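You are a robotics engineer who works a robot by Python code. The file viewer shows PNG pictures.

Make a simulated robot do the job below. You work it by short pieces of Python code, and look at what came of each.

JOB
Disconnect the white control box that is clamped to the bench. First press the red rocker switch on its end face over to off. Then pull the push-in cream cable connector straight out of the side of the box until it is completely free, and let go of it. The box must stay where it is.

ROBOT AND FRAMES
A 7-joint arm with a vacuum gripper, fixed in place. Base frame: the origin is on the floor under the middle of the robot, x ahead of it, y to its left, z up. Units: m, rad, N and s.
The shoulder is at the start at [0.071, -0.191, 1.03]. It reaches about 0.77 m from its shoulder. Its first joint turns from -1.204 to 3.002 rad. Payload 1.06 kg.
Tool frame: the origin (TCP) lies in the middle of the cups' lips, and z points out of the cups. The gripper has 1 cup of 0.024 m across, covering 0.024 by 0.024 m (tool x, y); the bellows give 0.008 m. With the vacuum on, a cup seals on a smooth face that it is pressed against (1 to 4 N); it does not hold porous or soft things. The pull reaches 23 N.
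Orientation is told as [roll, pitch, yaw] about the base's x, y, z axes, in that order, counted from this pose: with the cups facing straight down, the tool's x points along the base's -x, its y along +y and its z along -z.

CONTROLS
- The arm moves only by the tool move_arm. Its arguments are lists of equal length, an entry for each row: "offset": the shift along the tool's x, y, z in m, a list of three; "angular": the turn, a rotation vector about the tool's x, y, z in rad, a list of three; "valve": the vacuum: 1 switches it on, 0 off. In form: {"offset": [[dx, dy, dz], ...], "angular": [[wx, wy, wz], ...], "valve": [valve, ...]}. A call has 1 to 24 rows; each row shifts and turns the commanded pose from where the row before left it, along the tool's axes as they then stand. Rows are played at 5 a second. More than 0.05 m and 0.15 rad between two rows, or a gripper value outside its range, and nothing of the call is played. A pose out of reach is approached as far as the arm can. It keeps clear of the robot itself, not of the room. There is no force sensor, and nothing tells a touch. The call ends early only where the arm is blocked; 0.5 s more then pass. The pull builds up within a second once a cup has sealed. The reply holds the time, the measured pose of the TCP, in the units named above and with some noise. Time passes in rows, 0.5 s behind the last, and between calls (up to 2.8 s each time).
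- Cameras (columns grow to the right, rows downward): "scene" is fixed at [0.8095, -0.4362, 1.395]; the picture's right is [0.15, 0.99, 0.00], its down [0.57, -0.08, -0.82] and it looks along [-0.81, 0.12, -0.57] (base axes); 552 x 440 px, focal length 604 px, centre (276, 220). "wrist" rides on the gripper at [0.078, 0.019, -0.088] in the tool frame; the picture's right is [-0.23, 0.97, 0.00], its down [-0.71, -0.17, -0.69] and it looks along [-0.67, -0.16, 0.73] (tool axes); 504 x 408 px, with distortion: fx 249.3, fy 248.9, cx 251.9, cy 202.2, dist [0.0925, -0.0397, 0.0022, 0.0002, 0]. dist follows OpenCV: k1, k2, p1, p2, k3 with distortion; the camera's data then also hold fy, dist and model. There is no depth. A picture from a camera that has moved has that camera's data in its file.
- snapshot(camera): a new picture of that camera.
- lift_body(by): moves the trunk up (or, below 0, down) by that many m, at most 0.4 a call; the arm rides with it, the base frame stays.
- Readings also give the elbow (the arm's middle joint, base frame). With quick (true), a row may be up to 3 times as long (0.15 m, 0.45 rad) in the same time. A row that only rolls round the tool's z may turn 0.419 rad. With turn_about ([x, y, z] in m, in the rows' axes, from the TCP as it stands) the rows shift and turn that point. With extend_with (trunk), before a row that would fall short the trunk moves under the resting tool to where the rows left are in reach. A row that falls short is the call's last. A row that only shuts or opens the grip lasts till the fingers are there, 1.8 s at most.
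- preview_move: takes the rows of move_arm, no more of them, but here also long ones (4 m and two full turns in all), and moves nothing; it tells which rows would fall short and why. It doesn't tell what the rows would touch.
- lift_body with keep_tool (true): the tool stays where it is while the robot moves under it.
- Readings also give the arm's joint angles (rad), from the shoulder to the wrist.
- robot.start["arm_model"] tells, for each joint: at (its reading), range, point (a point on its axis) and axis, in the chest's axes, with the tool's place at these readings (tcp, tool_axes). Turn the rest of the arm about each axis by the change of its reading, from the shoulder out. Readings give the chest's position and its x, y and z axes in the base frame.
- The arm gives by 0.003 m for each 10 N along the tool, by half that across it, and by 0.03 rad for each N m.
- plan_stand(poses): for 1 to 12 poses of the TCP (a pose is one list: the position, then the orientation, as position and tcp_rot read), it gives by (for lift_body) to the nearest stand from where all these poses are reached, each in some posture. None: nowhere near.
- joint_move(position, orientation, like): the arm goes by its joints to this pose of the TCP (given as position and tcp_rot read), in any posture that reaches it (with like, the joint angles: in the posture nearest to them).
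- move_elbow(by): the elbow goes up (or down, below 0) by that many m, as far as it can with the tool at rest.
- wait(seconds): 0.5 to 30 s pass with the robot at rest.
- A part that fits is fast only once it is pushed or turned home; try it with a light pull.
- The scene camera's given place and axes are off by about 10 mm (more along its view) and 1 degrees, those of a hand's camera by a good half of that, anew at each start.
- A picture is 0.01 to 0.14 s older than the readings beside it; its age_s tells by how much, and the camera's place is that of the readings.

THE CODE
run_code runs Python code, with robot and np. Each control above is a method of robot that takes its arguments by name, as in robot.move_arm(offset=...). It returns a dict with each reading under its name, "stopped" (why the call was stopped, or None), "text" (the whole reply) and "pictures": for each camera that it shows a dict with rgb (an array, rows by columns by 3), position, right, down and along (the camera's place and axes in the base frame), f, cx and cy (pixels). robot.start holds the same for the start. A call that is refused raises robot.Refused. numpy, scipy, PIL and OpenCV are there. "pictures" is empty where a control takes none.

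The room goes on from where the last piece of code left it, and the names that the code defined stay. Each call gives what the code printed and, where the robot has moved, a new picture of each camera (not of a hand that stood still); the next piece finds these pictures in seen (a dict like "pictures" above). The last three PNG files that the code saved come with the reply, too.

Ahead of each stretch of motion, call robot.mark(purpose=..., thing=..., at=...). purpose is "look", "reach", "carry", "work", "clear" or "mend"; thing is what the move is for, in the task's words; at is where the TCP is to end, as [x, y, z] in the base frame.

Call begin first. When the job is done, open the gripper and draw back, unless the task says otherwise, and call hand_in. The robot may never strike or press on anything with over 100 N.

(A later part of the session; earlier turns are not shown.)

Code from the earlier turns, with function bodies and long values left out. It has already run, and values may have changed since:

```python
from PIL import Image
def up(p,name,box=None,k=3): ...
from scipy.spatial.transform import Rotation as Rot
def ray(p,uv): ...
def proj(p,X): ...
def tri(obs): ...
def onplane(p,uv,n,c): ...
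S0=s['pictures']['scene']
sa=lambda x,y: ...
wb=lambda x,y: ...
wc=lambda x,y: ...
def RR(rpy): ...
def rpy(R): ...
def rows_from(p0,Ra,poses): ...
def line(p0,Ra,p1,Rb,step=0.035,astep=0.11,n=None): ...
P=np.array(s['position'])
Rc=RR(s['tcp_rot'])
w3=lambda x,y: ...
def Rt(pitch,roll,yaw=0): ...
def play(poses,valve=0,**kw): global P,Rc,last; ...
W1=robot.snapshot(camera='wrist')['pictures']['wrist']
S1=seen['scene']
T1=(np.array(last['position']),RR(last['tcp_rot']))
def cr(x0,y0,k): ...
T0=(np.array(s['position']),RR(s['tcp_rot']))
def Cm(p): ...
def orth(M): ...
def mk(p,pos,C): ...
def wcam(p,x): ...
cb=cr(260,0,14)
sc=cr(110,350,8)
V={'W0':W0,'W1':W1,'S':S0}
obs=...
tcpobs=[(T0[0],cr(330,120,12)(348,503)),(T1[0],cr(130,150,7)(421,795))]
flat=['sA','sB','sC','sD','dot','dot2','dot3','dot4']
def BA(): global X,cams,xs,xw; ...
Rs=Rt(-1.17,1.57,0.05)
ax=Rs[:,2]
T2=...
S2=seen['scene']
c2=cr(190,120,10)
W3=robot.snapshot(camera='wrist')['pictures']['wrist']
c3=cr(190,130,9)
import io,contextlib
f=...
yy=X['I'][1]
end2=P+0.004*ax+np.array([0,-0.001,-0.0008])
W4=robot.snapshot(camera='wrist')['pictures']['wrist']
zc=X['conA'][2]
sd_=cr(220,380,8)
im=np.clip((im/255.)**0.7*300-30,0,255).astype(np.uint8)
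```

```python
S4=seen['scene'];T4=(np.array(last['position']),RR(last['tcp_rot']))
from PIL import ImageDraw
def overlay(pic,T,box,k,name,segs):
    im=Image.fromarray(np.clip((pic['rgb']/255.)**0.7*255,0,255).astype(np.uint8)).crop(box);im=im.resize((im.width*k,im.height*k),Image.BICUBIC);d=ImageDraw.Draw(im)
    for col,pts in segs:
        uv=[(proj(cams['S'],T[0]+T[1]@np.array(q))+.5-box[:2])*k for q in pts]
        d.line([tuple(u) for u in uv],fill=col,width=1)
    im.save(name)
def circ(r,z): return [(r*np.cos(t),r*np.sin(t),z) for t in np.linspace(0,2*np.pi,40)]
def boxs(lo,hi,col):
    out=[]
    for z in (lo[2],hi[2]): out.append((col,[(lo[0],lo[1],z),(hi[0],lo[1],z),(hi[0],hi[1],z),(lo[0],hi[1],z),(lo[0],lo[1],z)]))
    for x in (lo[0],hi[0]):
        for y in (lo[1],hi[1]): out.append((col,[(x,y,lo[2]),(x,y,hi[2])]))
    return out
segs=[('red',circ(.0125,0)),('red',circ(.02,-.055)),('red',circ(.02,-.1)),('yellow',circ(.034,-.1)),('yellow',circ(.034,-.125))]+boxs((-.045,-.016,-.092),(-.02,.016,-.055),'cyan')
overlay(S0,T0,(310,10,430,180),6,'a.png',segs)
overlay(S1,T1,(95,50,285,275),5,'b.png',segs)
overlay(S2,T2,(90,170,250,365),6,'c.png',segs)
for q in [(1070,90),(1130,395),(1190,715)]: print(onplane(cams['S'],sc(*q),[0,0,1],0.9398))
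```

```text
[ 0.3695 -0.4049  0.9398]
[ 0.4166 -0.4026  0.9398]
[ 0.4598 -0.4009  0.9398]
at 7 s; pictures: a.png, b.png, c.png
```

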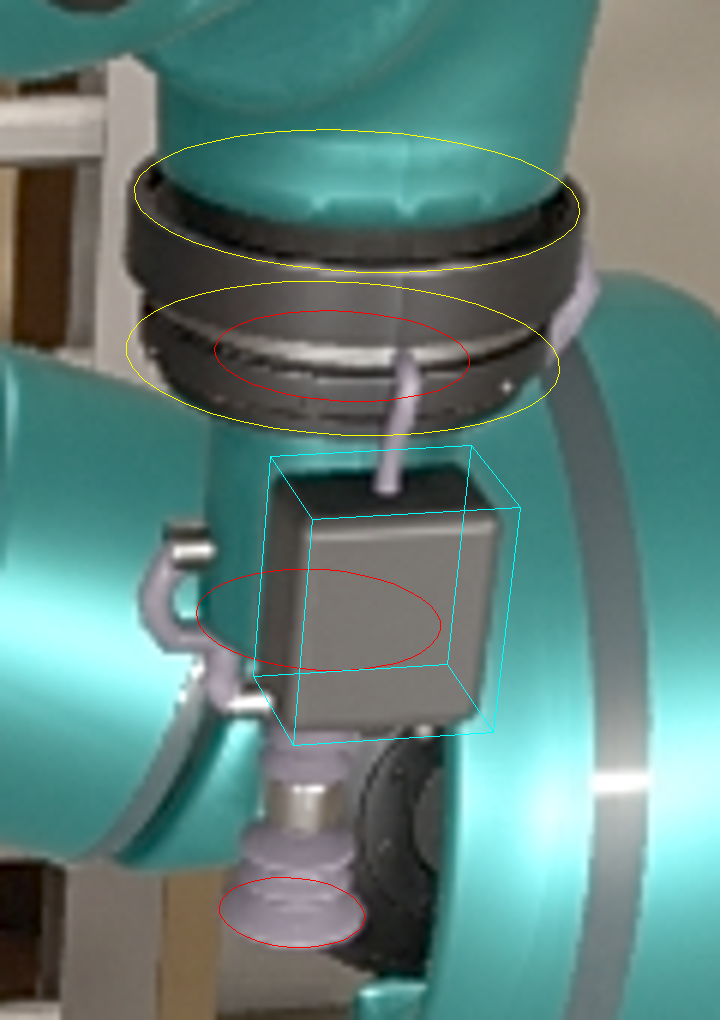

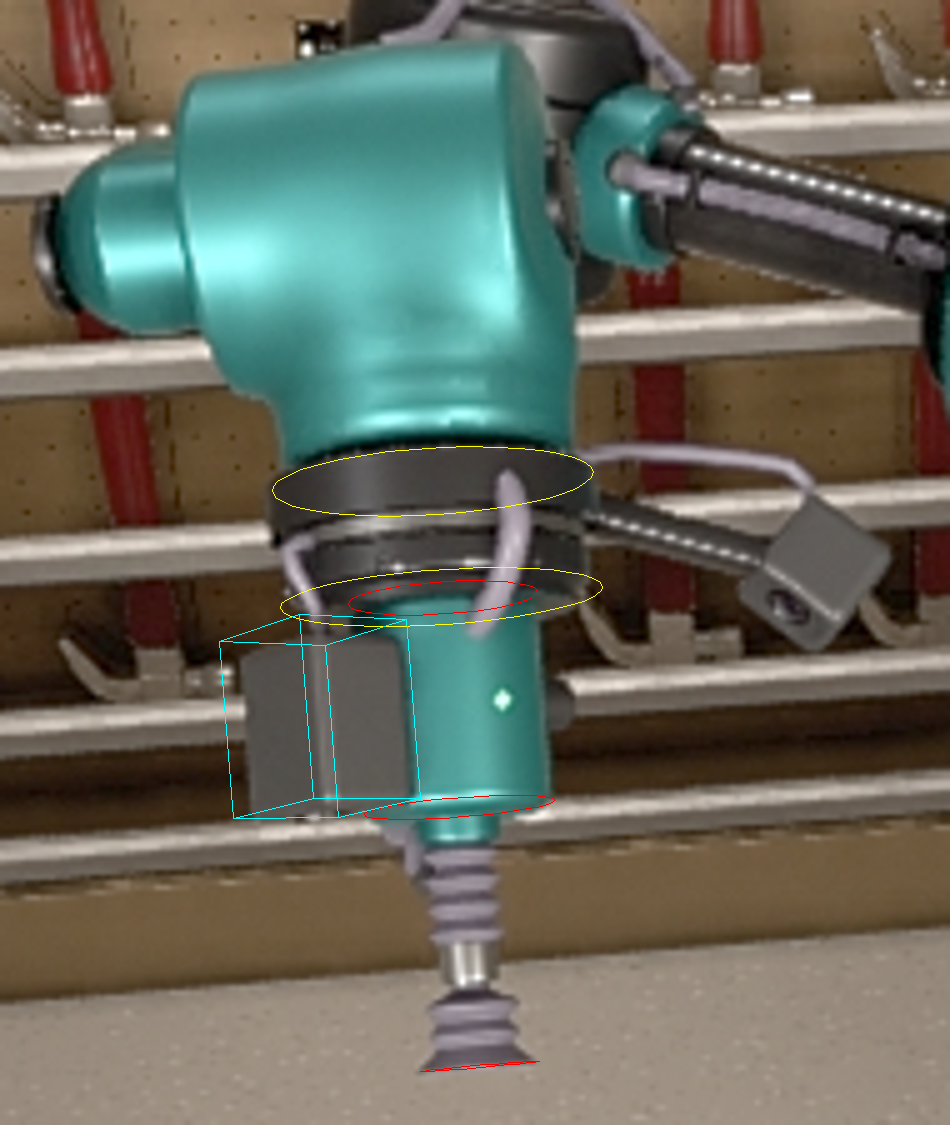

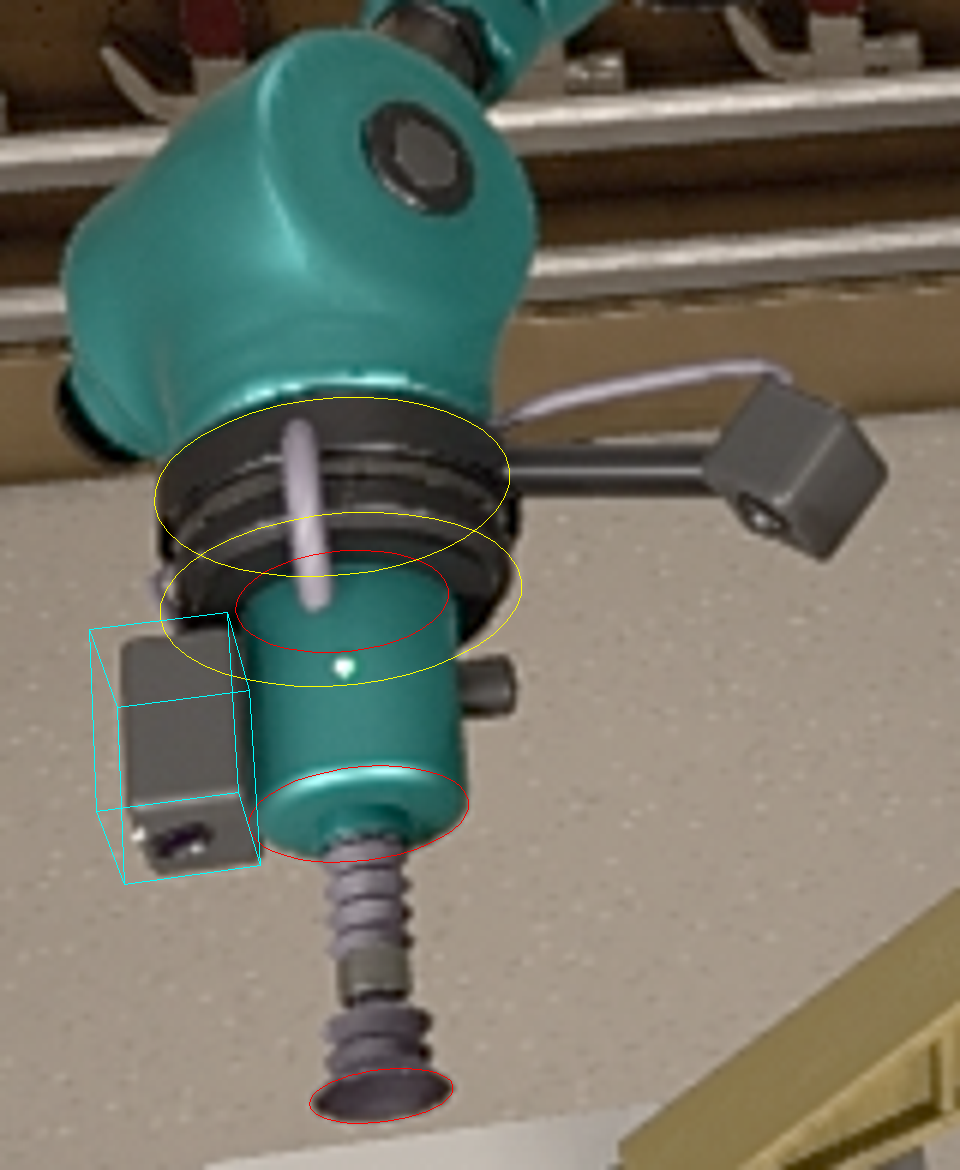

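```python
from scipy.spatial import ConvexHull
def cyl(r,z0,z1,n=36,m=6): return [(r*np.cos(t),r*np.sin(t),z) for t in np.linspace(0,2*np.pi,n,endpoint=False) for z in np.linspace(z0,z1,m)]
def blk(lo,hi,m=6): return [(x,y,z) for x in np.linspace(lo[0],hi[0],m) for y in np.linspace(lo[1],hi[1],m) for z in np.linspace(lo[2],hi[2],m)]
G={'stem':cyl(.01,-.01,-.055),'body':cyl(.02,-.055,-.1,m=10),'flange':cyl(.031,-.1,-.112)+cyl(.035,-.112,-.15),'valve':blk((-.04,-.015,-.09),(-.02,.015,-.056),8),
 'hose':blk((-.005,-.031,-.073),(.005,-.018,-.054),3)+blk((-.005,-.02,-.055),(.005,-.008,-.042),3),'knob':blk((.02,-.005,-.083),(.031,.005,-.073),3),
 'cam':blk((.07,.008,-.118),(.105,.042,-.082),4)+[(0.087*t,0.025*t,-.105) for t in np.linspace(.3,1,10)]}
G={k:np.array(v) for k,v in G.items()}
ya=0.044;ex=np.array([np.cos(ya),np.sin(ya),0]);ey=np.array([-np.sin(ya),np.cos(ya),0]);ez=np.array([0,0,1.])
w0=np.array([0.4166,-0.4026,0])
boxh=ConvexHull([w0+a*ex+b*ey+z*ez for a in(-.067,.114) for b in(0,-.12) for z in(.855,.94)])
cd=np.array([.413,-.911,0]);cn=np.array([.911,.413,0]);cb0=np.array([.3405,-.3467,0])
head=ConvexHull([cb0+a*cd+b*cn+z*ez for a in(-.017,.017) for b in(-.012,.012) for z in(.956,1.004)])
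arm=ConvexHull([cb0+a*cd+b*cn+z*ez for a,z in((.016,.994),(.016,.955),(.114,.958),(.114,.94),(.085,.94)) for b in(-.0105,.0105)])
bar=ConvexHull([cb0+a*cd+b*cn+z*ez for a in(-.008,.008) for b in(-.004,.004) for z in(.6,1.0)])
OB={'box':boxh,'head':head,'arm':arm,'bar':bar}
def clear(p,R,skip=()):
    out=[]
    for g,pts in G.items():
        w=p+pts@R.T
        for o,h in OB.items():
            if (g,o) in skip: continue
            out.append((round(float((w@h.equations[:,:3].T+h.equations[:,3]).max(1).min()),4),g,o))
    return sorted(out)
def Rg(phi,ty,tx):
    Rv=RR([0,0,np.radians(phi-180)+ya])
    return Rot.from_rotvec(np.radians(-ty*ex+tx*ey)).as_matrix()@Rv
cc=np.array([0.4077,-0.3895,0.8795])
for phi in (15,0,-15,-30,-45,-60):
    for ty,tx in((9,0),(9,4),(9,8),(12,0)):
        R=Rg(phi,ty,tx);p=cc+0.004*R[:,2]
        cam=p+R@np.array([.078,.026,-.087])
        print(phi,ty,tx,clear(p,R,skip=[('stem','box')])[:3],'cam off wall',round((cam-w0)@ey,3))
```

```text
15 9 0 [(-0.0045, 'valve', 'arm'), (-0.0029, 'valve', 'box'), (0.0018, 'body', 'box')] cam off wall 0.022
15 9 4 [(-0.0027, 'valve', 'box'), (-0.0005, 'valve', 'arm'), (0.0018, 'body', 'box')] cam off wall 0.021
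15 9 8 [(-0.0015, 'valve', 'box'), (0.0017, 'body', 'box'), (0.003, 'valve', 'arm')] cam off wall 0.021
15 12 0 [(-0.0031, 'valve', 'arm'), (-0.0, 'valve', 'box'), (0.0046, 'body', 'box')] cam off wall 0.026
0 9 0 [(-0.0054, 'valve', 'arm'), (0.0017, 'body', 'box'), (0.0051, 'flange', 'arm')] cam off wall 0.001
0 9 4 [(-0.0012, 'valve', 'arm'), (0.0017, 'body', 'box'), (0.0069, 'valve', 'box')] cam off wall 0.0
0 9 8 [(0.0017, 'body', 'box'), (0.0024, 'valve', 'arm'), (0.0054, 'cam', 'box')] cam off wall -0.0
0 12 0 [(-0.004, 'valve', 'arm'), (0.0045, 'body', 'box'), (0.0062, 'valve', 'head')] cam off wall 0.005
-15 9 0 [(-0.0035, 'valve', 'arm'), (0.0018, 'body', 'box'), (0.0046, 'flange', 'arm')] cam off wall -0.018
-15 9 4 [(0.0004, 'valve', 'arm'), (0.0018, 'body', 'box'), (0.0114, 'knob', 'box')] cam off wall -0.019
-15 9 8 [(0.0017, 'body', 'box'), (0.0042, 'valve', 'arm'), (0.0075, 'cam', 'box')] cam off wall -0.019
-15 12 0 [(-0.002, 'valve', 'arm'), (0.0046, 'body', 'box'), (0.0066, 'flange', 'arm')] cam off wall -0.014
-30 9 0 [(0.0009, 'valve', 'arm'), (0.0017, 'body', 'box'), (0.0051, 'flange', 'arm')] cam off wall -0.034
-30 9 4 [(0.0017, 'body', 'box'), (0.0048, 'valve', 'arm'), (0.0088, 'knob', 'box')] cam off wall -0.035
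-30 9 8 [(0.0017, 'body', 'box'), (0.0067, 'knob', 'box'), (0.0085, 'valve', 'arm')] cam off wall -0.035
-30 12 0 [(0.0024, 'valve', 'arm'), (0.0045, 'body', 'box'), (0.0065, 'flange', 'arm')] cam off wall -0.029
-45 9 0 [(0.0018, 'body', 'box'), (0.0046, 'flange', 'arm'), (0.0069, 'valve', 'head')] cam off wall -0.046
-45 9 4 [(0.0018, 'body', 'box'), (0.0086, 'knob', 'box'), (0.0108, 'valve', 'head')] cam off wall -0.046
-45 9 8 [(0.0017, 'body', 'box'), (0.0063, 'knob', 'box'), (0.0138, 'valve', 'head')] cam off wall -0.047
-45 12 0 [(0.0046, 'body', 'box'), (0.0066, 'flange', 'arm'), (0.0078, 'valve', 'head')] cam off wall -0.041
-60 9 0 [(0.0017, 'body', 'box'), (0.0051, 'flange', 'arm'), (0.01, 'knob', 'box')] cam off wall -0.053
-60 9 4 [(0.0017, 'body', 'box'), (0.0094, 'knob', 'box'), (0.0116, 'flange', 'arm')] cam off wall -0.053
-60 9 8 [(0.0017, 'body', 'box'), (0.0077, 'knob', 'box'), (0.0188, 'flange', 'arm')] cam off wall -0.053
-60 12 0 [(0.0045, 'body', 'box'), (0.0065, 'flange', 'arm'), (0.0105, 'flange', 'head')] cam off wall -0.048
at 7 s; pictures: none, as the robot has not moved
```

```python
from scipy.interpolate import PchipInterpolator
van=np.array([0.422,-0.372,0.972])
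kn=np.array([0,1,2,4,7,10,13,16])
wp=np.array([P,P-0.015*ax,P-0.034*ax+[0,0,.003],[0.315,-0.497,0.945],[0.338,-0.488,0.99],[0.392,-0.455,1.0],[0.422,-0.40,0.992],van])
f=PchipInterpolator(kn,wp,axis=0)
Rv=Rg(5,6,2)
path=[]
for i in range(1,17):
    t=np.clip((i-1.5)/14.5,0,1)
    Rn=Rt(-1.17*(1-t),1.57+(np.pi-np.radians(5)-1.57)*t,0.05+(ya-0.05)*t)
    Rn=Rot.from_rotvec(np.radians(-6*ex+2*ey)*t*t).as_matrix()@Rn
    path.append((f(i),Rn))
o,a=rows_from(P,Rc,path)
for (p,R),oo,aa in zip(path,o,a): print(p.round(3),round(np.linalg.norm(oo),3),round(np.linalg.norm(aa),3),clear(p,R)[:2])
print(robot.preview_move(offset=o,angular=a,valve=[0]*len(o))['text'])
Rf=Rg(-50,9.5,2)
full=path[1::2]+line(van,Rv,cc,Rf,n=4)+[(cc+0.035*ey,Rf)]
o,a=rows_from(P,Rc,full)
print(robot.preview_move(offset=o,angular=a,valve=[0]*len(o))['text'])
```

```text
[ 0.341 -0.496  0.903] 0.015 0.0 [(0.0182, 'stem', 'box'), (0.0544, 'stem', 'arm')]
[ 0.323 -0.497  0.914] 0.02 0.065 [(0.0351, 'stem', 'box'), (0.0702, 'stem', 'arm')]
[ 0.317 -0.497  0.929] 0.016 0.13 [(0.04, 'stem', 'box'), (0.074, 'body', 'box')]
[ 0.315 -0.497  0.945] 0.017 0.13 [(0.0412, 'stem', 'box'), (0.067, 'cam', 'head')]
[ 0.319 -0.496  0.962] 0.018 0.129 [(0.0364, 'stem', 'box'), (0.0603, 'cam', 'head')]
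[ 0.327 -0.492  0.979] 0.019 0.129 [(0.0397, 'stem', 'box'), (0.061, 'stem', 'arm')]
[ 0.338 -0.488  0.99 ] 0.016 0.129 [(0.0483, 'stem', 'arm'), (0.0509, 'stem', 'box')]
[ 0.354 -0.48   0.995] 0.018 0.129 [(0.0397, 'stem', 'arm'), (0.0571, 'stem', 'box')]
[ 0.375 -0.469  0.999] 0.024 0.129 [(0.0423, 'stem', 'arm'), (0.0581, 'hose', 'arm')]
[ 0.392 -0.455  1.   ] 0.022 0.129 [(0.0427, 'stem', 'arm'), (0.0584, 'hose', 'head')]
[ 0.405 -0.437  0.999] 0.022 0.13 [(0.0388, 'stem', 'arm'), (0.0503, 'hose', 'head')]
[ 0.417 -0.417  0.996] 0.024 0.13 [(0.032, 'stem', 'arm'), (0.0388, 'hose', 'head')]
[ 0.422 -0.4    0.992] 0.018 0.131 [(0.0301, 'stem', 'arm'), (0.0352, 'hose', 'head')]
[ 0.422 -0.388  0.987] 0.013 0.132 [(0.0324, 'valve', 'head'), (0.0343, 'body', 'head')]
[ 0.422 -0.379  0.98 ] 0.012 0.133 [(0.0291, 'valve', 'head'), (0.0311, 'body', 'head')]
[ 0.422 -0.372  0.972] 0.011 0.134 [(0.0239, 'valve', 'head'), (0.0286, 'valve', 'bar')]
every row is in reach
every row is in reach
at 7 s; pictures: scene, wrist
```

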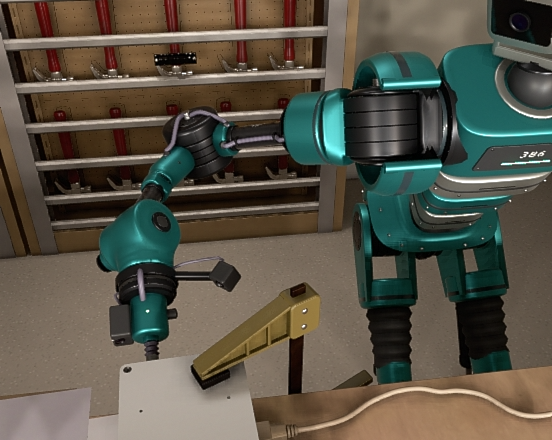

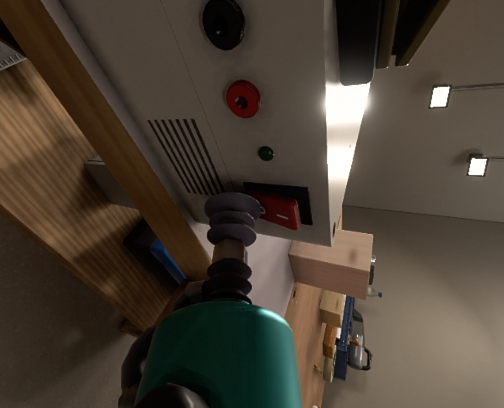

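```python
robot.mark(purpose='clear',thing='red rocker switch',at=path[1][0].tolist())
r=play(path[:2])
W5=r['pictures'].get('wrist') or robot.snapshot(camera='wrist')['pictures']['wrist']
up(W5,'a.png',(200,80,330,210),6)
u=proj(wcam(W5,xw),X['led']).round().astype(int);lamp=W5['rgb'][u[1]-2:u[1]+3,u[0]-2:u[0]+3].mean((0,1));print('lamp',lamp)
if lamp[1]<130:
    robot.mark(purpose='reach',thing='cream cable connector',at=van.tolist())
    play(path[2:])
    W6=robot.snapshot(camera='wrist')['pictures']['wrist'];T6=(np.array(last['position']),RR(last['tcp_rot']))
    up(W6,'b.png',None,3)
```

```text
time_s: 7.6
position: [0.3225, -0.4947, 0.9159]
tcp_rot: [1.13, 0.048, -1.546]
joint angles: [2.454, 2.358, -1.913, 1.962, -1.136, 0.59, -2.299]
elbow: [-0.1094, -0.4234, 0.9636]
joints allow a turn about the tool's z of: [6.283, -0.873]
trunk travel left (down, up): [-0.33, 0.162]
chest position: [0.0533, -0.0007, 1.0448]
chest axes: [[0.8563, 0.0, -0.5164], [0.0, 1.0, 0.0001], [0.5164, 0.0, 0.8563]]
pos err [-0.0008  0.0023  0.0023] rot err [ 0.0026 -0.0008 -0.0035] stopped None
lamp [ 9.84 18.2   7.12]
time_s: 10.9
position: [0.4206, -0.3718, 0.971]
tcp_rot: [0.105, -0.046, -3.013]
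joint angles: [2.023, 1.237, -1.119, 1.592, -1.691, 2.019, 0.173]
elbow: [0.1894, -0.4662, 1.0507]
joints allow a turn about the tool's z of: [2.793, -3.142]
trunk travel left (down, up): [-0.33, 0.162]
chest position: [0.0503, -0.0005, 1.0595]
chest axes: [[0.866, 0.0001, -0.5001], [0.0, 1.0, 0.0002], [0.5001, -0.0001, 0.866]]
pos err [-0.0014  0.0002 -0.001 ] rot err [-0.0039  0.0017 -0.0003] stopped None
at 11 s; pictures: scene, wrist, a.png, b.png
```

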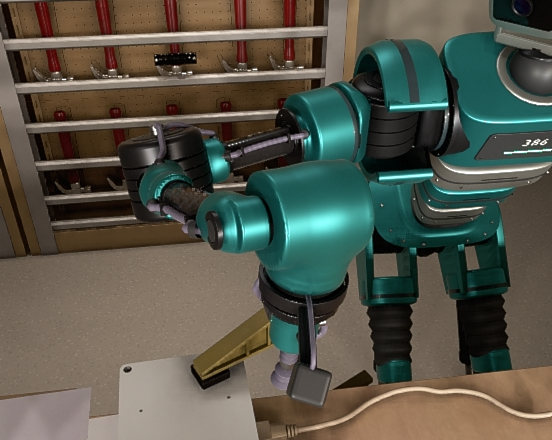

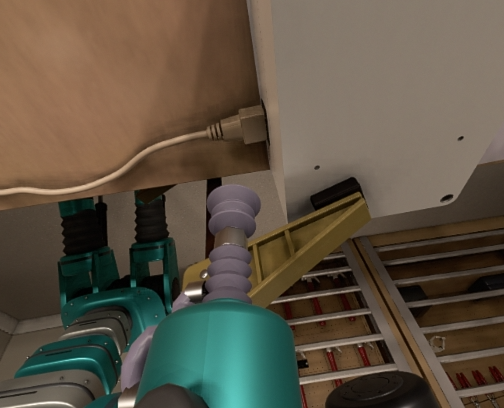

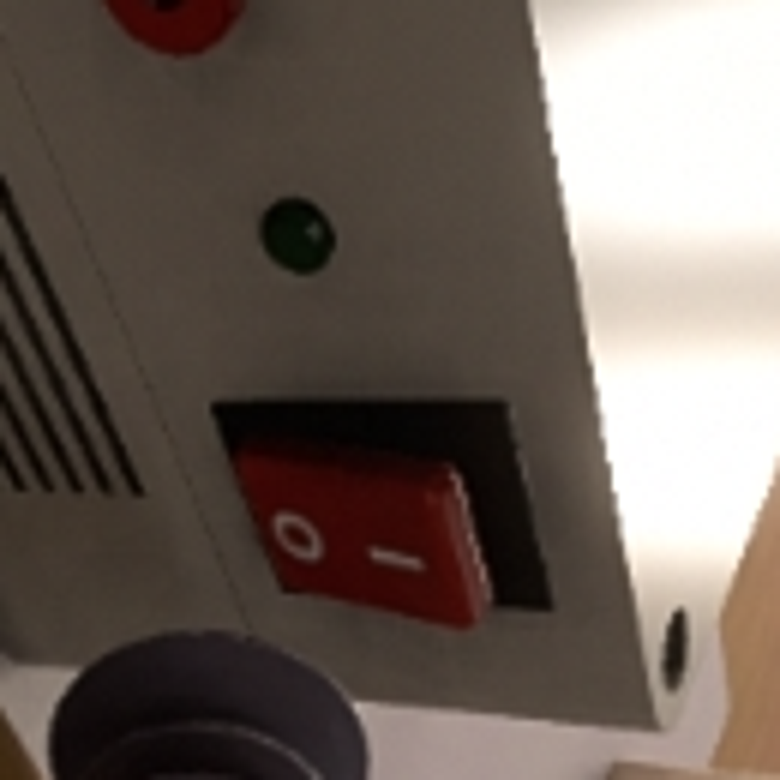

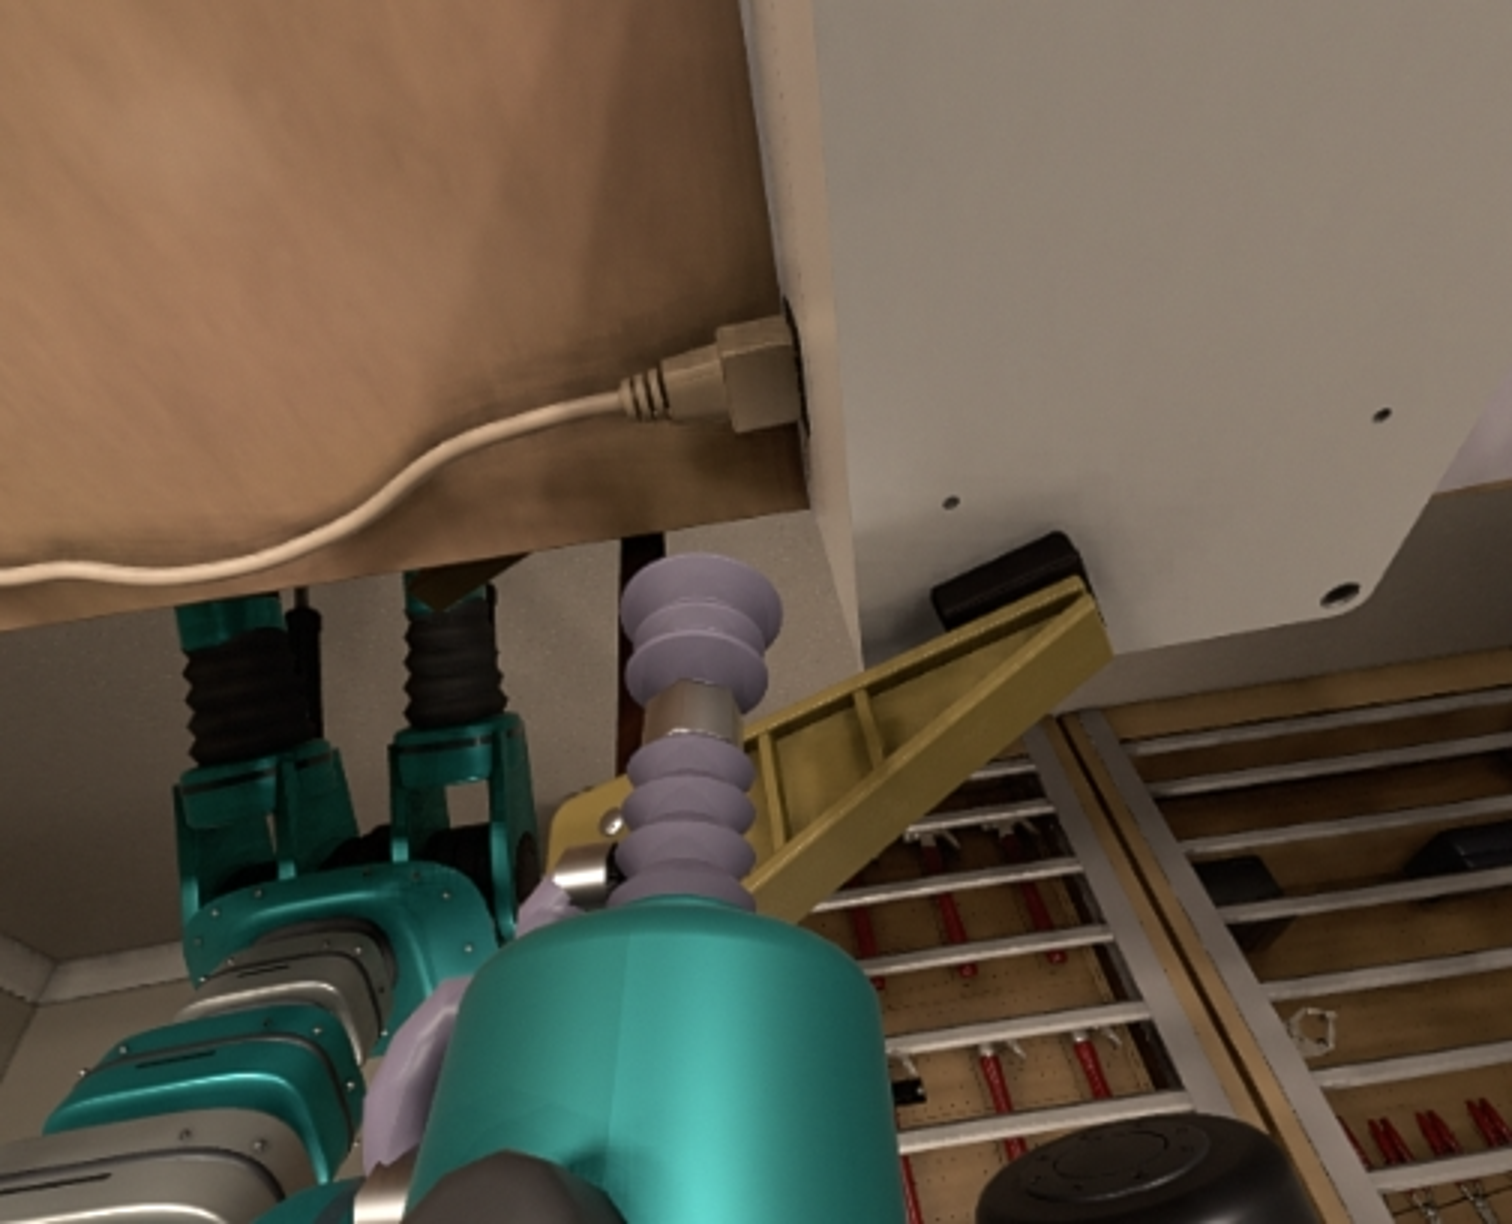

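```python
S6=seen['scene']
im=np.clip((W6['rgb']/255.)**0.7*330-40,0,255).astype(np.uint8)
up({'rgb':im},'a.png',(200,90,290,160),14)
up(S6,'b.png',(250,330,350,410),10)
print(proj(cams['S'],T6[0]))
```

```text
[284.92133994 375.53256605]
at 11 s; pictures: a.png, b.png
```

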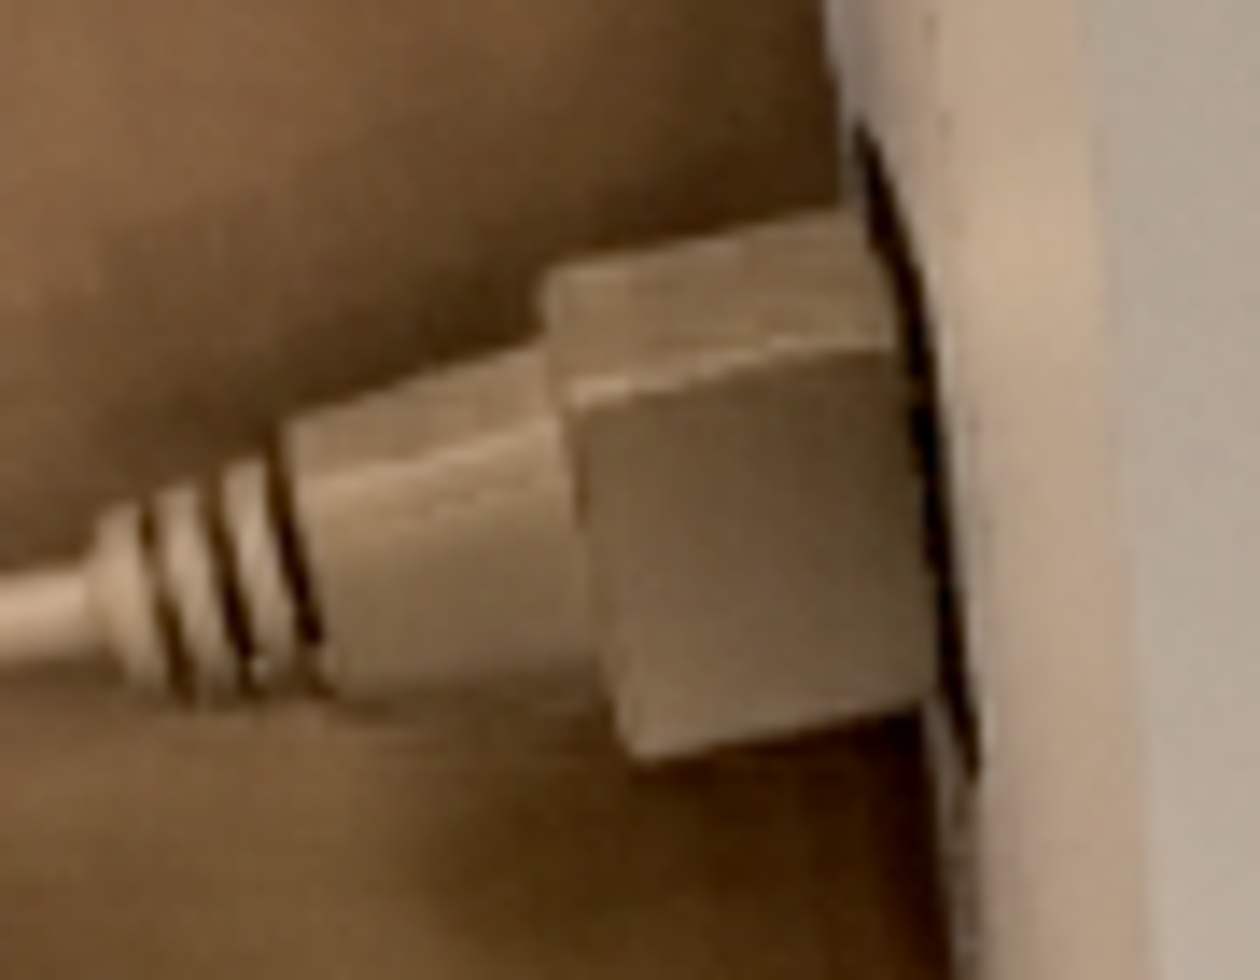

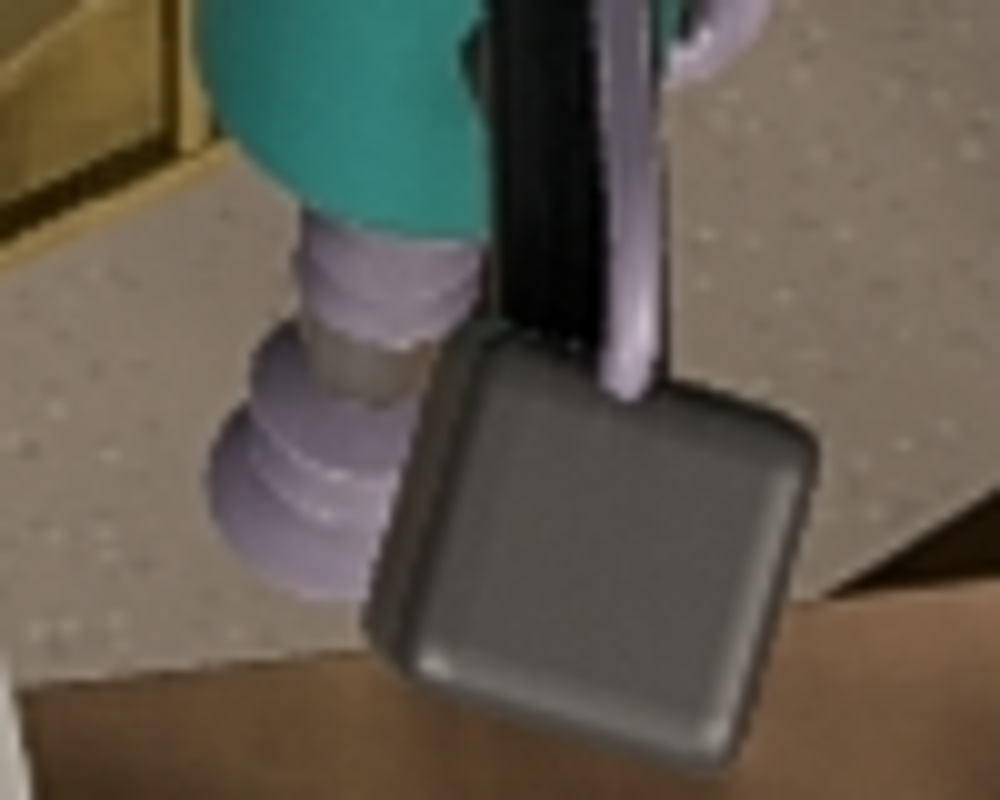

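```python
c6=cr(200,90,14);V['W6']=W6
obs['conA']['W6']=c6(632,762)
obs['conB']={'W1':cb(812,208),'W6':c6(566,398)}
obs['conC']={'W1':cb(668,532),'W6':c6(897,340)}
obs['conD']={'W1':cb(443,492),'W6':c6(940,703)}
obs['dot']['W6']=w3(1382,415);obs['sA']['W6']=w3(1340,595)
obs['dot5']={'S':sc(948,379),'W6':w3(951,502)};flat.append('dot5')
tcpobs.append((T6[0],cr(250,330,10)(352,482)))
BA()
for q in [(812,0),(835,330),(860,640)]: print('top edge',onplane(cams['W6'],w3(*q),[0,0,1],X['dot'][2]))
for q in [(1070,90),(1130,395),(1190,715)]: print(onplane(cams['S'],sc(*q),[0,0,1],X['dot'][2]))
for q in [(745,50),(778,270),(810,500)]: print('bottom edge',onplane(cams['W6'],w3(*q),[0,0,1],0.857))
print('socket top',onplane(cams['W6'],c6(935,330),[0,0,1],0.8825),onplane(cams['W6'],c6(982,770),[0,0,1],0.8825))
print('lower corner',onplane(cams['W6'],c6(543,275),[1,0,0],X['conB'][0]))
```

```text
cost 22.461472175768087 xw [ 0.0093 -0.0032  0.0015 -0.0066  0.0044 -0.0009] [0.0003 0.0004 0.0007 0.0033 0.0021 0.0033] xs [ 0.0018 -0.0163  0.0286  0.0052 -0.0073 -0.0047] rad 0.0005425125285765472
led [ 0.3522 -0.4693  0.9181] [0.0012 0.0007 0.0008] {'W0': [0.0, 0.2], 'W1': [0.1, 0.0], 'W2': [-0.1, -0.2], 'W3': [-0.0, 0.2]}
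red [ 0.3508 -0.4495  0.9149] [0.0011 0.0005 0.0008] {'W0': [0.1, 0.1], 'W1': [-0.1, 0.1], 'W2': [-0.0, -0.1]}
blk [ 0.351  -0.4308  0.9143] [0.001  0.0005 0.0008] {'W0': [0.2, 0.4], 'W1': [-0.2, 0.8], 'W2': [-0.2, -0.2]}
O [ 0.3468 -0.4954  0.9143] [0.0014 0.0011 0.001 ] {'W0': [-0.2, 0.1], 'W1': [0.0, -0.0], 'W2': [-0.1, -0.1]}
I [ 0.3495 -0.4956  0.9247] [0.0013 0.001  0.0008] {'W0': [-0.1, 0.1], 'W1': [-0.0, -0.1], 'W2': [-0.0, -0.0]}
bzTL [ 0.3538 -0.506   0.9323] [0.001  0.0009 0.0006] {'W0': [-0.3, 0.0], 'W1': [-0.0, 0.0], 'W2': [0.0, -0.1], 'W3': [-0.1, -0.0]}
bzBR [ 0.353  -0.4844  0.9044] [0.0013 0.001  0.001 ] {'W0': [0.3, -0.5], 'W1': [-0.1, 0.1], 'W2': [-0.1, 0.2], 'W3': [0.3, -0.2]}
sA [ 0.3628 -0.5173  0.9394] [0.0005 0.0004 0.0005] {'W0': [0.1, 0.0], 'S': [-0.2, 0.5], 'W2': [0.1, 0.1], 'W6': [-0.1, 0.4]}
sB [ 0.3573 -0.4116  0.9395] [0.001  0.0005 0.0008] {'W0': [0.1, 0.1], 'W1': [-0.1, -0.0]}
sC [ 0.5308 -0.5101  0.9393] [0.0022 0.0015 0.0008] {'W0': [-0.1, -0.1], 'W1': [0.2, 0.1]}
sD [ 0.5235 -0.4049  0.9395] [0.002  0.0009 0.0008] {'W0': [0.2, -0.1], 'W1': [-0.1, 0.1]}
dot [ 0.4137 -0.5024  0.9396] [0.0005 0.0005 0.0005] {'W0': [0.0, -0.2], 'W1': [0.0, -0.3], 'S': [-0.1, 0.2], 'W6': [0.1, 0.2]}
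dot2 [ 0.4901 -0.4189  0.9392] [0.0018 0.0008 0.0008] {'W0': [-0.4, 0.1], 'W1': [0.1, -0.1]}
dot3 [ 0.5099 -0.464   0.9392] [0.002  0.0011 0.0008] {'W0': [-0.3, 0.1], 'W1': [0.1, -0.1]}
dot4 [ 0.5102 -0.4523  0.9393] [0.002  0.0011 0.0008] {'W0': [-0.2, 0.0], 'W1': [0.1, -0.1]}
paper [ 0.3167 -0.581   0.852 ] [0.0046 0.0092 0.0083] {'W0': [-0.0, 0.0], 'W1': [-0.0, -0.0]}
paper2 [ 0.3483 -0.4064  0.8566] [0.0017 0.0007 0.0021] {'W0': [-0.0, 0.1], 'W1': [-0.0, -0.0]}
conA [ 0.3959 -0.3839  0.8808] [0.0005 0.0004 0.0007] {'W1': [0.1, -0.2], 'S': [-0.2, -0.6], 'W6': [0.1, -0.5]}
bzTR [ 0.3532 -0.4843  0.9321] [0.001  0.0008 0.0006] {'W0': [0.4, 0.1], 'W1': [-0.3, -0.3], 'W2': [0.2, 0.2], 'W3': [0.0, -0.0]}
rkBL [ 0.3467 -0.503   0.9093] [0.0023 0.0019 0.0016] {'W1': [-0.1, 0.2], 'W2': [-0.0, -0.1]}
rkBR [ 0.3478 -0.4888  0.9081] [0.0023 0.0016 0.0016] {'W1': [0.1, -0.5], 'W2': [0.1, 0.3]}
vent1 [ 0.3562 -0.4966  0.8902] [0.003  0.0021 0.0024] {'W1': [0.0, -0.1], 'W2': [0.0, 0.1]}
conB [ 0.4172 -0.3831  0.8806] [0.0005 0.0004 0.0008] {'W1': [0.0, -0.1], 'W6': [0.1, -0.0]}
conC [ 0.4177 -0.4002  0.8808] [0.0005 0.0004 0.0008] {'W1': [-0.2, 0.4], 'W6': [-0.4, 0.0]}
conD [ 0.3962 -0.4015  0.8809] [0.0005 0.0004 0.0007] {'W1': [-0.0, 0.0], 'W6': [-0.0, 0.0]}
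dot5 [ 0.4092 -0.4228  0.9394] [0.0007 0.0004 0.0008] {'S': [-0.1, -0.3], 'W6': [-0.0, -0.2]}
[array([0.5, 0.3]), array([1., 0.]), array([-0.2,  0.5]), array([ 0. , -0.6])]
top edge [ 0.4879 -0.3989  0.9396]
top edge [ 0.4477 -0.4008  0.9396]
top edge [ 0.3727 -0.4047  0.9396]
[ 0.3681 -0.4047  0.9396]
[ 0.4149 -0.4023  0.9396]
[ 0.458  -0.4003  0.9396]
bottom edge [ 0.4704 -0.3976  0.857 ]
bottom edge [ 0.4256 -0.401   0.857 ]
bottom edge [ 0.3513 -0.4056  0.857 ]
socket top [ 0.4188 -0.4023  0.8825] [ 0.3925 -0.4035  0.8825]
lower corner [ 0.4172 -0.383   0.8662]
at 11 s; pictures: none, as the robot has not moved
```

```python
w0=np.array([0.4149,-0.4023,0])
OB['box']=ConvexHull([w0+a*ex+b*ey+z*ez for a in(-.065,.116) for b in(0,-.12) for z in(.855,.9395)])
cc=np.array([0.4067,-0.3895,0.8808]);Rf=Rg(-50,9.5,2);az=Rf[:,2]
hov=cc-0.012*az
n=8;path=[]
rv=Rot.from_matrix(Rc.T@Rf).as_rotvec()
for i in range(1,n+1):
    t=i/n;tr=min(1,i/7)
    p=P+(hov-P)*t+ (ex*0.008+ey*0.004)*np.sin(np.pi*t)
    path.append((p,Rc@Rot.from_rotvec(rv*tr).as_matrix()))
o,a=rows_from(P,Rc,path)
for (p,R),oo,aa in zip(path,o,a): print(p.round(3),round(np.linalg.norm(oo),3),round(np.linalg.norm(aa),3),clear(p,R)[:3])
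t=robot.preview_move(offset=o,angular=a,valve=[0]*len(o))['text'];print(t)
if 'every row' in t and min(clear(p,R)[0][0] for p,R in path)>0.003:
    robot.mark(purpose='reach',thing='cream cable connector',at=cc.tolist())
    play(path)
    S7=robot.snapshot(camera='scene')['pictures']['scene'];W7=robot.snapshot(camera='wrist')['pictures']['wrist'];T7=(np.array(last['position']),RR(last['tcp_rot']))
    overlay(S7,(P,Rc),(200,300,350,440),8,'a.png',[('red',circ(.0125,0)),('red',circ(.02,-.055))])
    up(W7,'b.png',None,2)
```

```text
[ 0.423 -0.372  0.962] 0.01 0.138 [(0.0199, 'valve', 'head'), (0.0263, 'valve', 'arm'), (0.0286, 'valve', 'bar')]
[ 0.424 -0.373  0.952] 0.01 0.138 [(0.02, 'valve', 'head'), (0.0215, 'valve', 'arm'), (0.0233, 'stem', 'box')]
[ 0.424 -0.374  0.942] 0.01 0.138 [(0.018, 'valve', 'arm'), (0.0191, 'valve', 'head'), (0.0195, 'stem', 'box')]
[ 0.422 -0.375  0.932] 0.01 0.138 [(0.0172, 'valve', 'head'), (0.0181, 'stem', 'box'), (0.0187, 'valve', 'arm')]
[ 0.42  -0.378  0.922] 0.01 0.138 [(0.016, 'stem', 'box'), (0.0173, 'valve', 'head'), (0.0188, 'valve', 'arm')]
[ 0.416 -0.381  0.912] 0.011 0.138 [(0.0134, 'stem', 'box'), (0.0169, 'valve', 'head'), (0.0184, 'valve', 'arm')]
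[ 0.412 -0.384  0.903] 0.011 0.138 [(0.0103, 'stem', 'box'), (0.0161, 'valve', 'head'), (0.0175, 'flange', 'head')]
[ 0.407 -0.388  0.893] 0.012 0.0 [(0.0069, 'stem', 'box'), (0.0094, 'body', 'box'), (0.0103, 'valve', 'head')]
every row is in reach
time_s: 12.9
position: [0.4062, -0.3887, 0.8912]
tcp_rot: [0.131, 0.103, 2.316]
joint angles: [1.806, 1.344, -1.131, 1.703, -1.763, 1.817, 1.145]
elbow: [0.1606, -0.4805, 1.0372]
joints allow a turn about the tool's z of: [1.745, -4.014]
trunk travel left (down, up): [-0.345, 0.147]
chest position: [0.0504, -0.0002, 1.0594]
chest axes: [[0.8658, 0.0, -0.5003], [0.0, 1.0, -0.0001], [0.5003, 0.0001, 0.8658]]
pos err [-0.0008 -0.0012 -0.0014] rot err [ 0.0028 -0.0012 -0.0036] stopped None
at 13 s; pictures: scene, wrist, a.png, b.png
```

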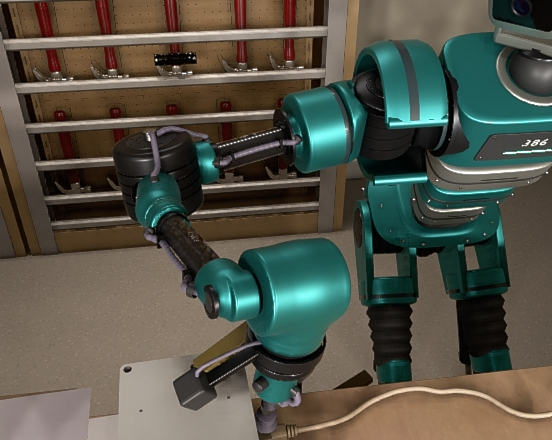

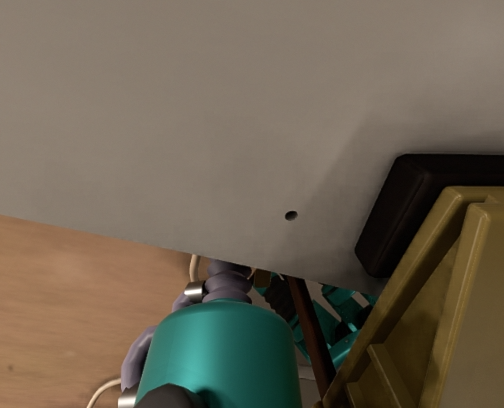

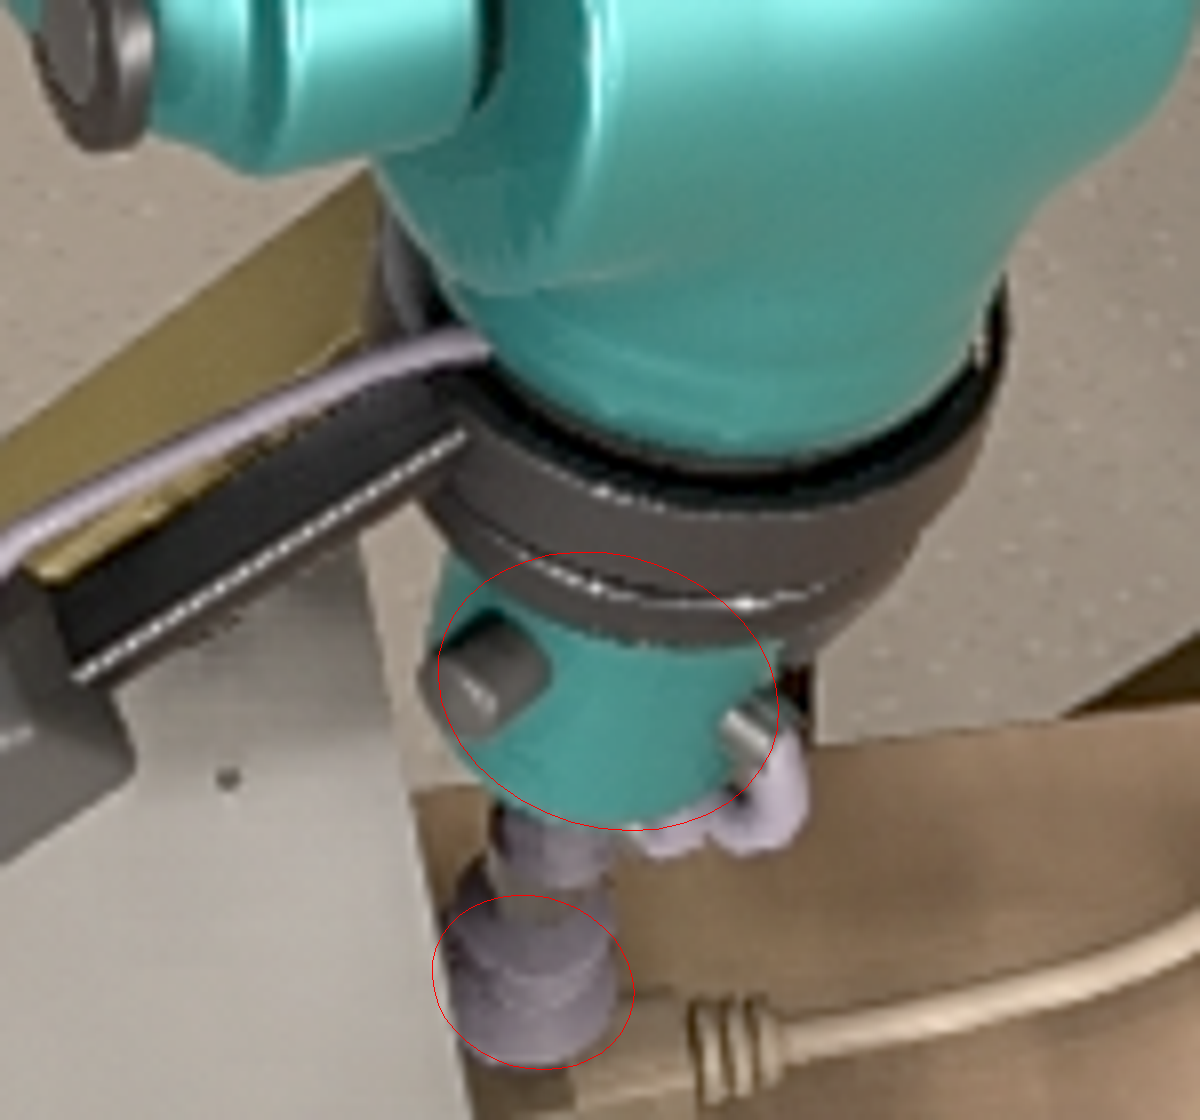

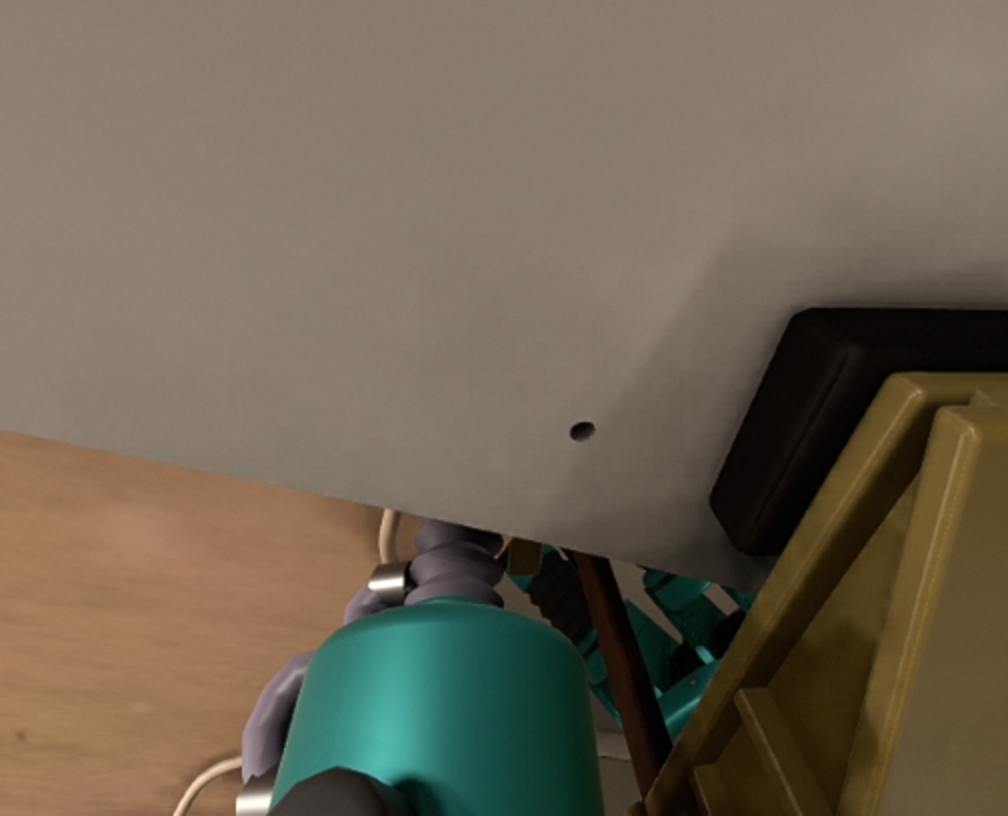

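```python
w2=cr(0,0,2)
c7=wcam(W7,xw)
d=onplane(c7,w2(582,431),[0,0,1],X['dot5'][2]);print(d,X['dot5'],'actual tcp',T7[0]+X['dot5']-d,'cmd',P)
for q in [(0,430),(400,509),(750,589)]:
    e_=onplane(c7,w2(*q),[0,0,1],0.9395);print(e_,(e_-w0)@ey,'tcp off wall',(T7[0]-e_)@ey)
overlay(S7,(T7[0]+X['dot5']-d,T7[1]),(240,385,310,440),14,'a.png',[('red',circ(.0125,0)),('red',circ(.02,-.055))])
```

```text
[ 0.4082 -0.4227  0.9394] [ 0.40921739 -0.42284658  0.93941141] actual tcp [ 0.40721739 -0.38884658  0.89121141] cmd [ 0.40702937 -0.38750341  0.89262815]
[ 0.4641 -0.3989  0.9395] 0.0012326077721334801 tcp off wall 0.012736906046806403
[ 0.4234 -0.4019  0.9395] 2.573352811655256e-05 tcp off wall 0.013943780290823332
[ 0.3631 -0.4058  0.9395] -0.0012181478972431749 tcp off wall 0.015187661716183059
at 13 s; pictures: a.png
```

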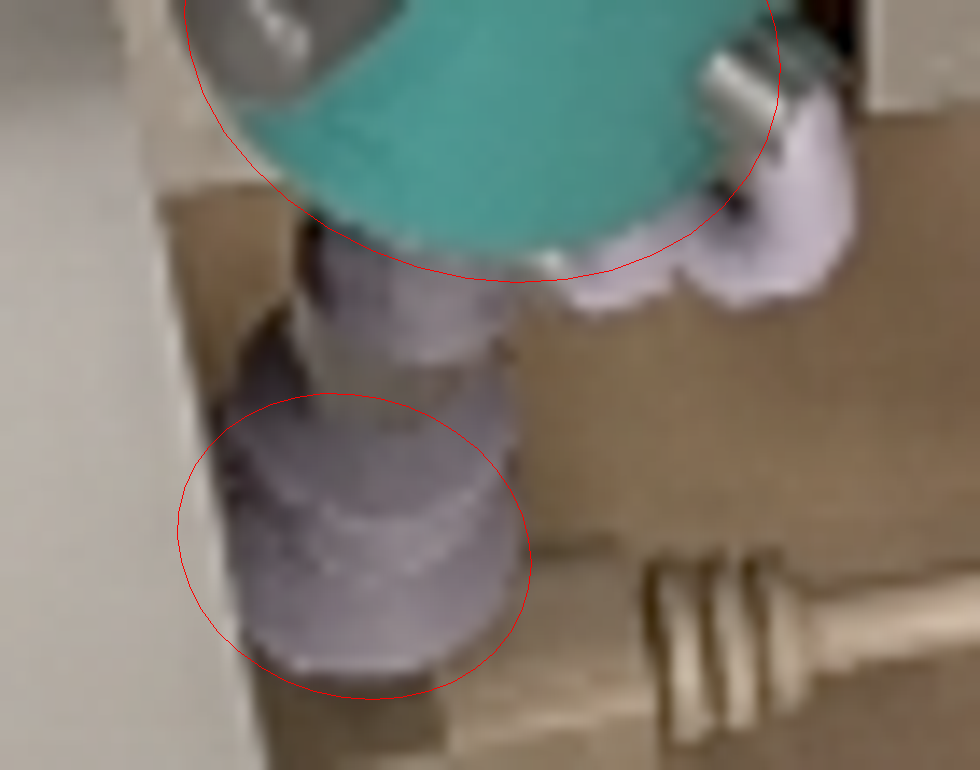

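```python
g0=cc+np.array([0.0004,0.0008,0])
gp=g0+0.003*az
robot.mark(purpose='reach',thing='cream cable connector',at=gp.tolist())
poses=[(g0-0.005*az,Rf),(g0,Rf),(gp,Rf),(gp,Rf),(gp,Rf),(gp,Rf)]
play(poses,valve=[0,1,1,1,1,1])
S8=robot.snapshot(camera='scene')['pictures']['scene'];W8=robot.snapshot(camera='wrist')['pictures']['wrist'];T8=(np.array(last['position']),RR(last['tcp_rot']))
overlay(S8,T8,(240,385,330,440),14,'a.png',[])
up(W8,'b.png',(130,220,330,360),5)
```

```text
time_s: 14.1
position: [0.4039, -0.3894, 0.8803]
tcp_rot: [0.131, 0.106, 2.313]
joint angles: [1.805, 1.351, -1.131, 1.71, -1.766, 1.805, 1.147]
elbow: [0.1612, -0.4792, 1.0263]
joints allow a turn about the tool's z of: [1.745, -4.014]
trunk travel left (down, up): [-0.337, 0.155]
chest position: [0.0518, -0.0016, 1.0527]
chest axes: [[0.8609, 0.0, -0.5088], [0.0, 1.0, -0.0001], [0.5088, 0.0001, 0.8609]]
pos err [-0.0031 -0.0002  0.0025] rot err [ 0.0006 -0.0032 -0.0066] stopped None
at 14 s; pictures: scene, wrist, a.png, b.png
```

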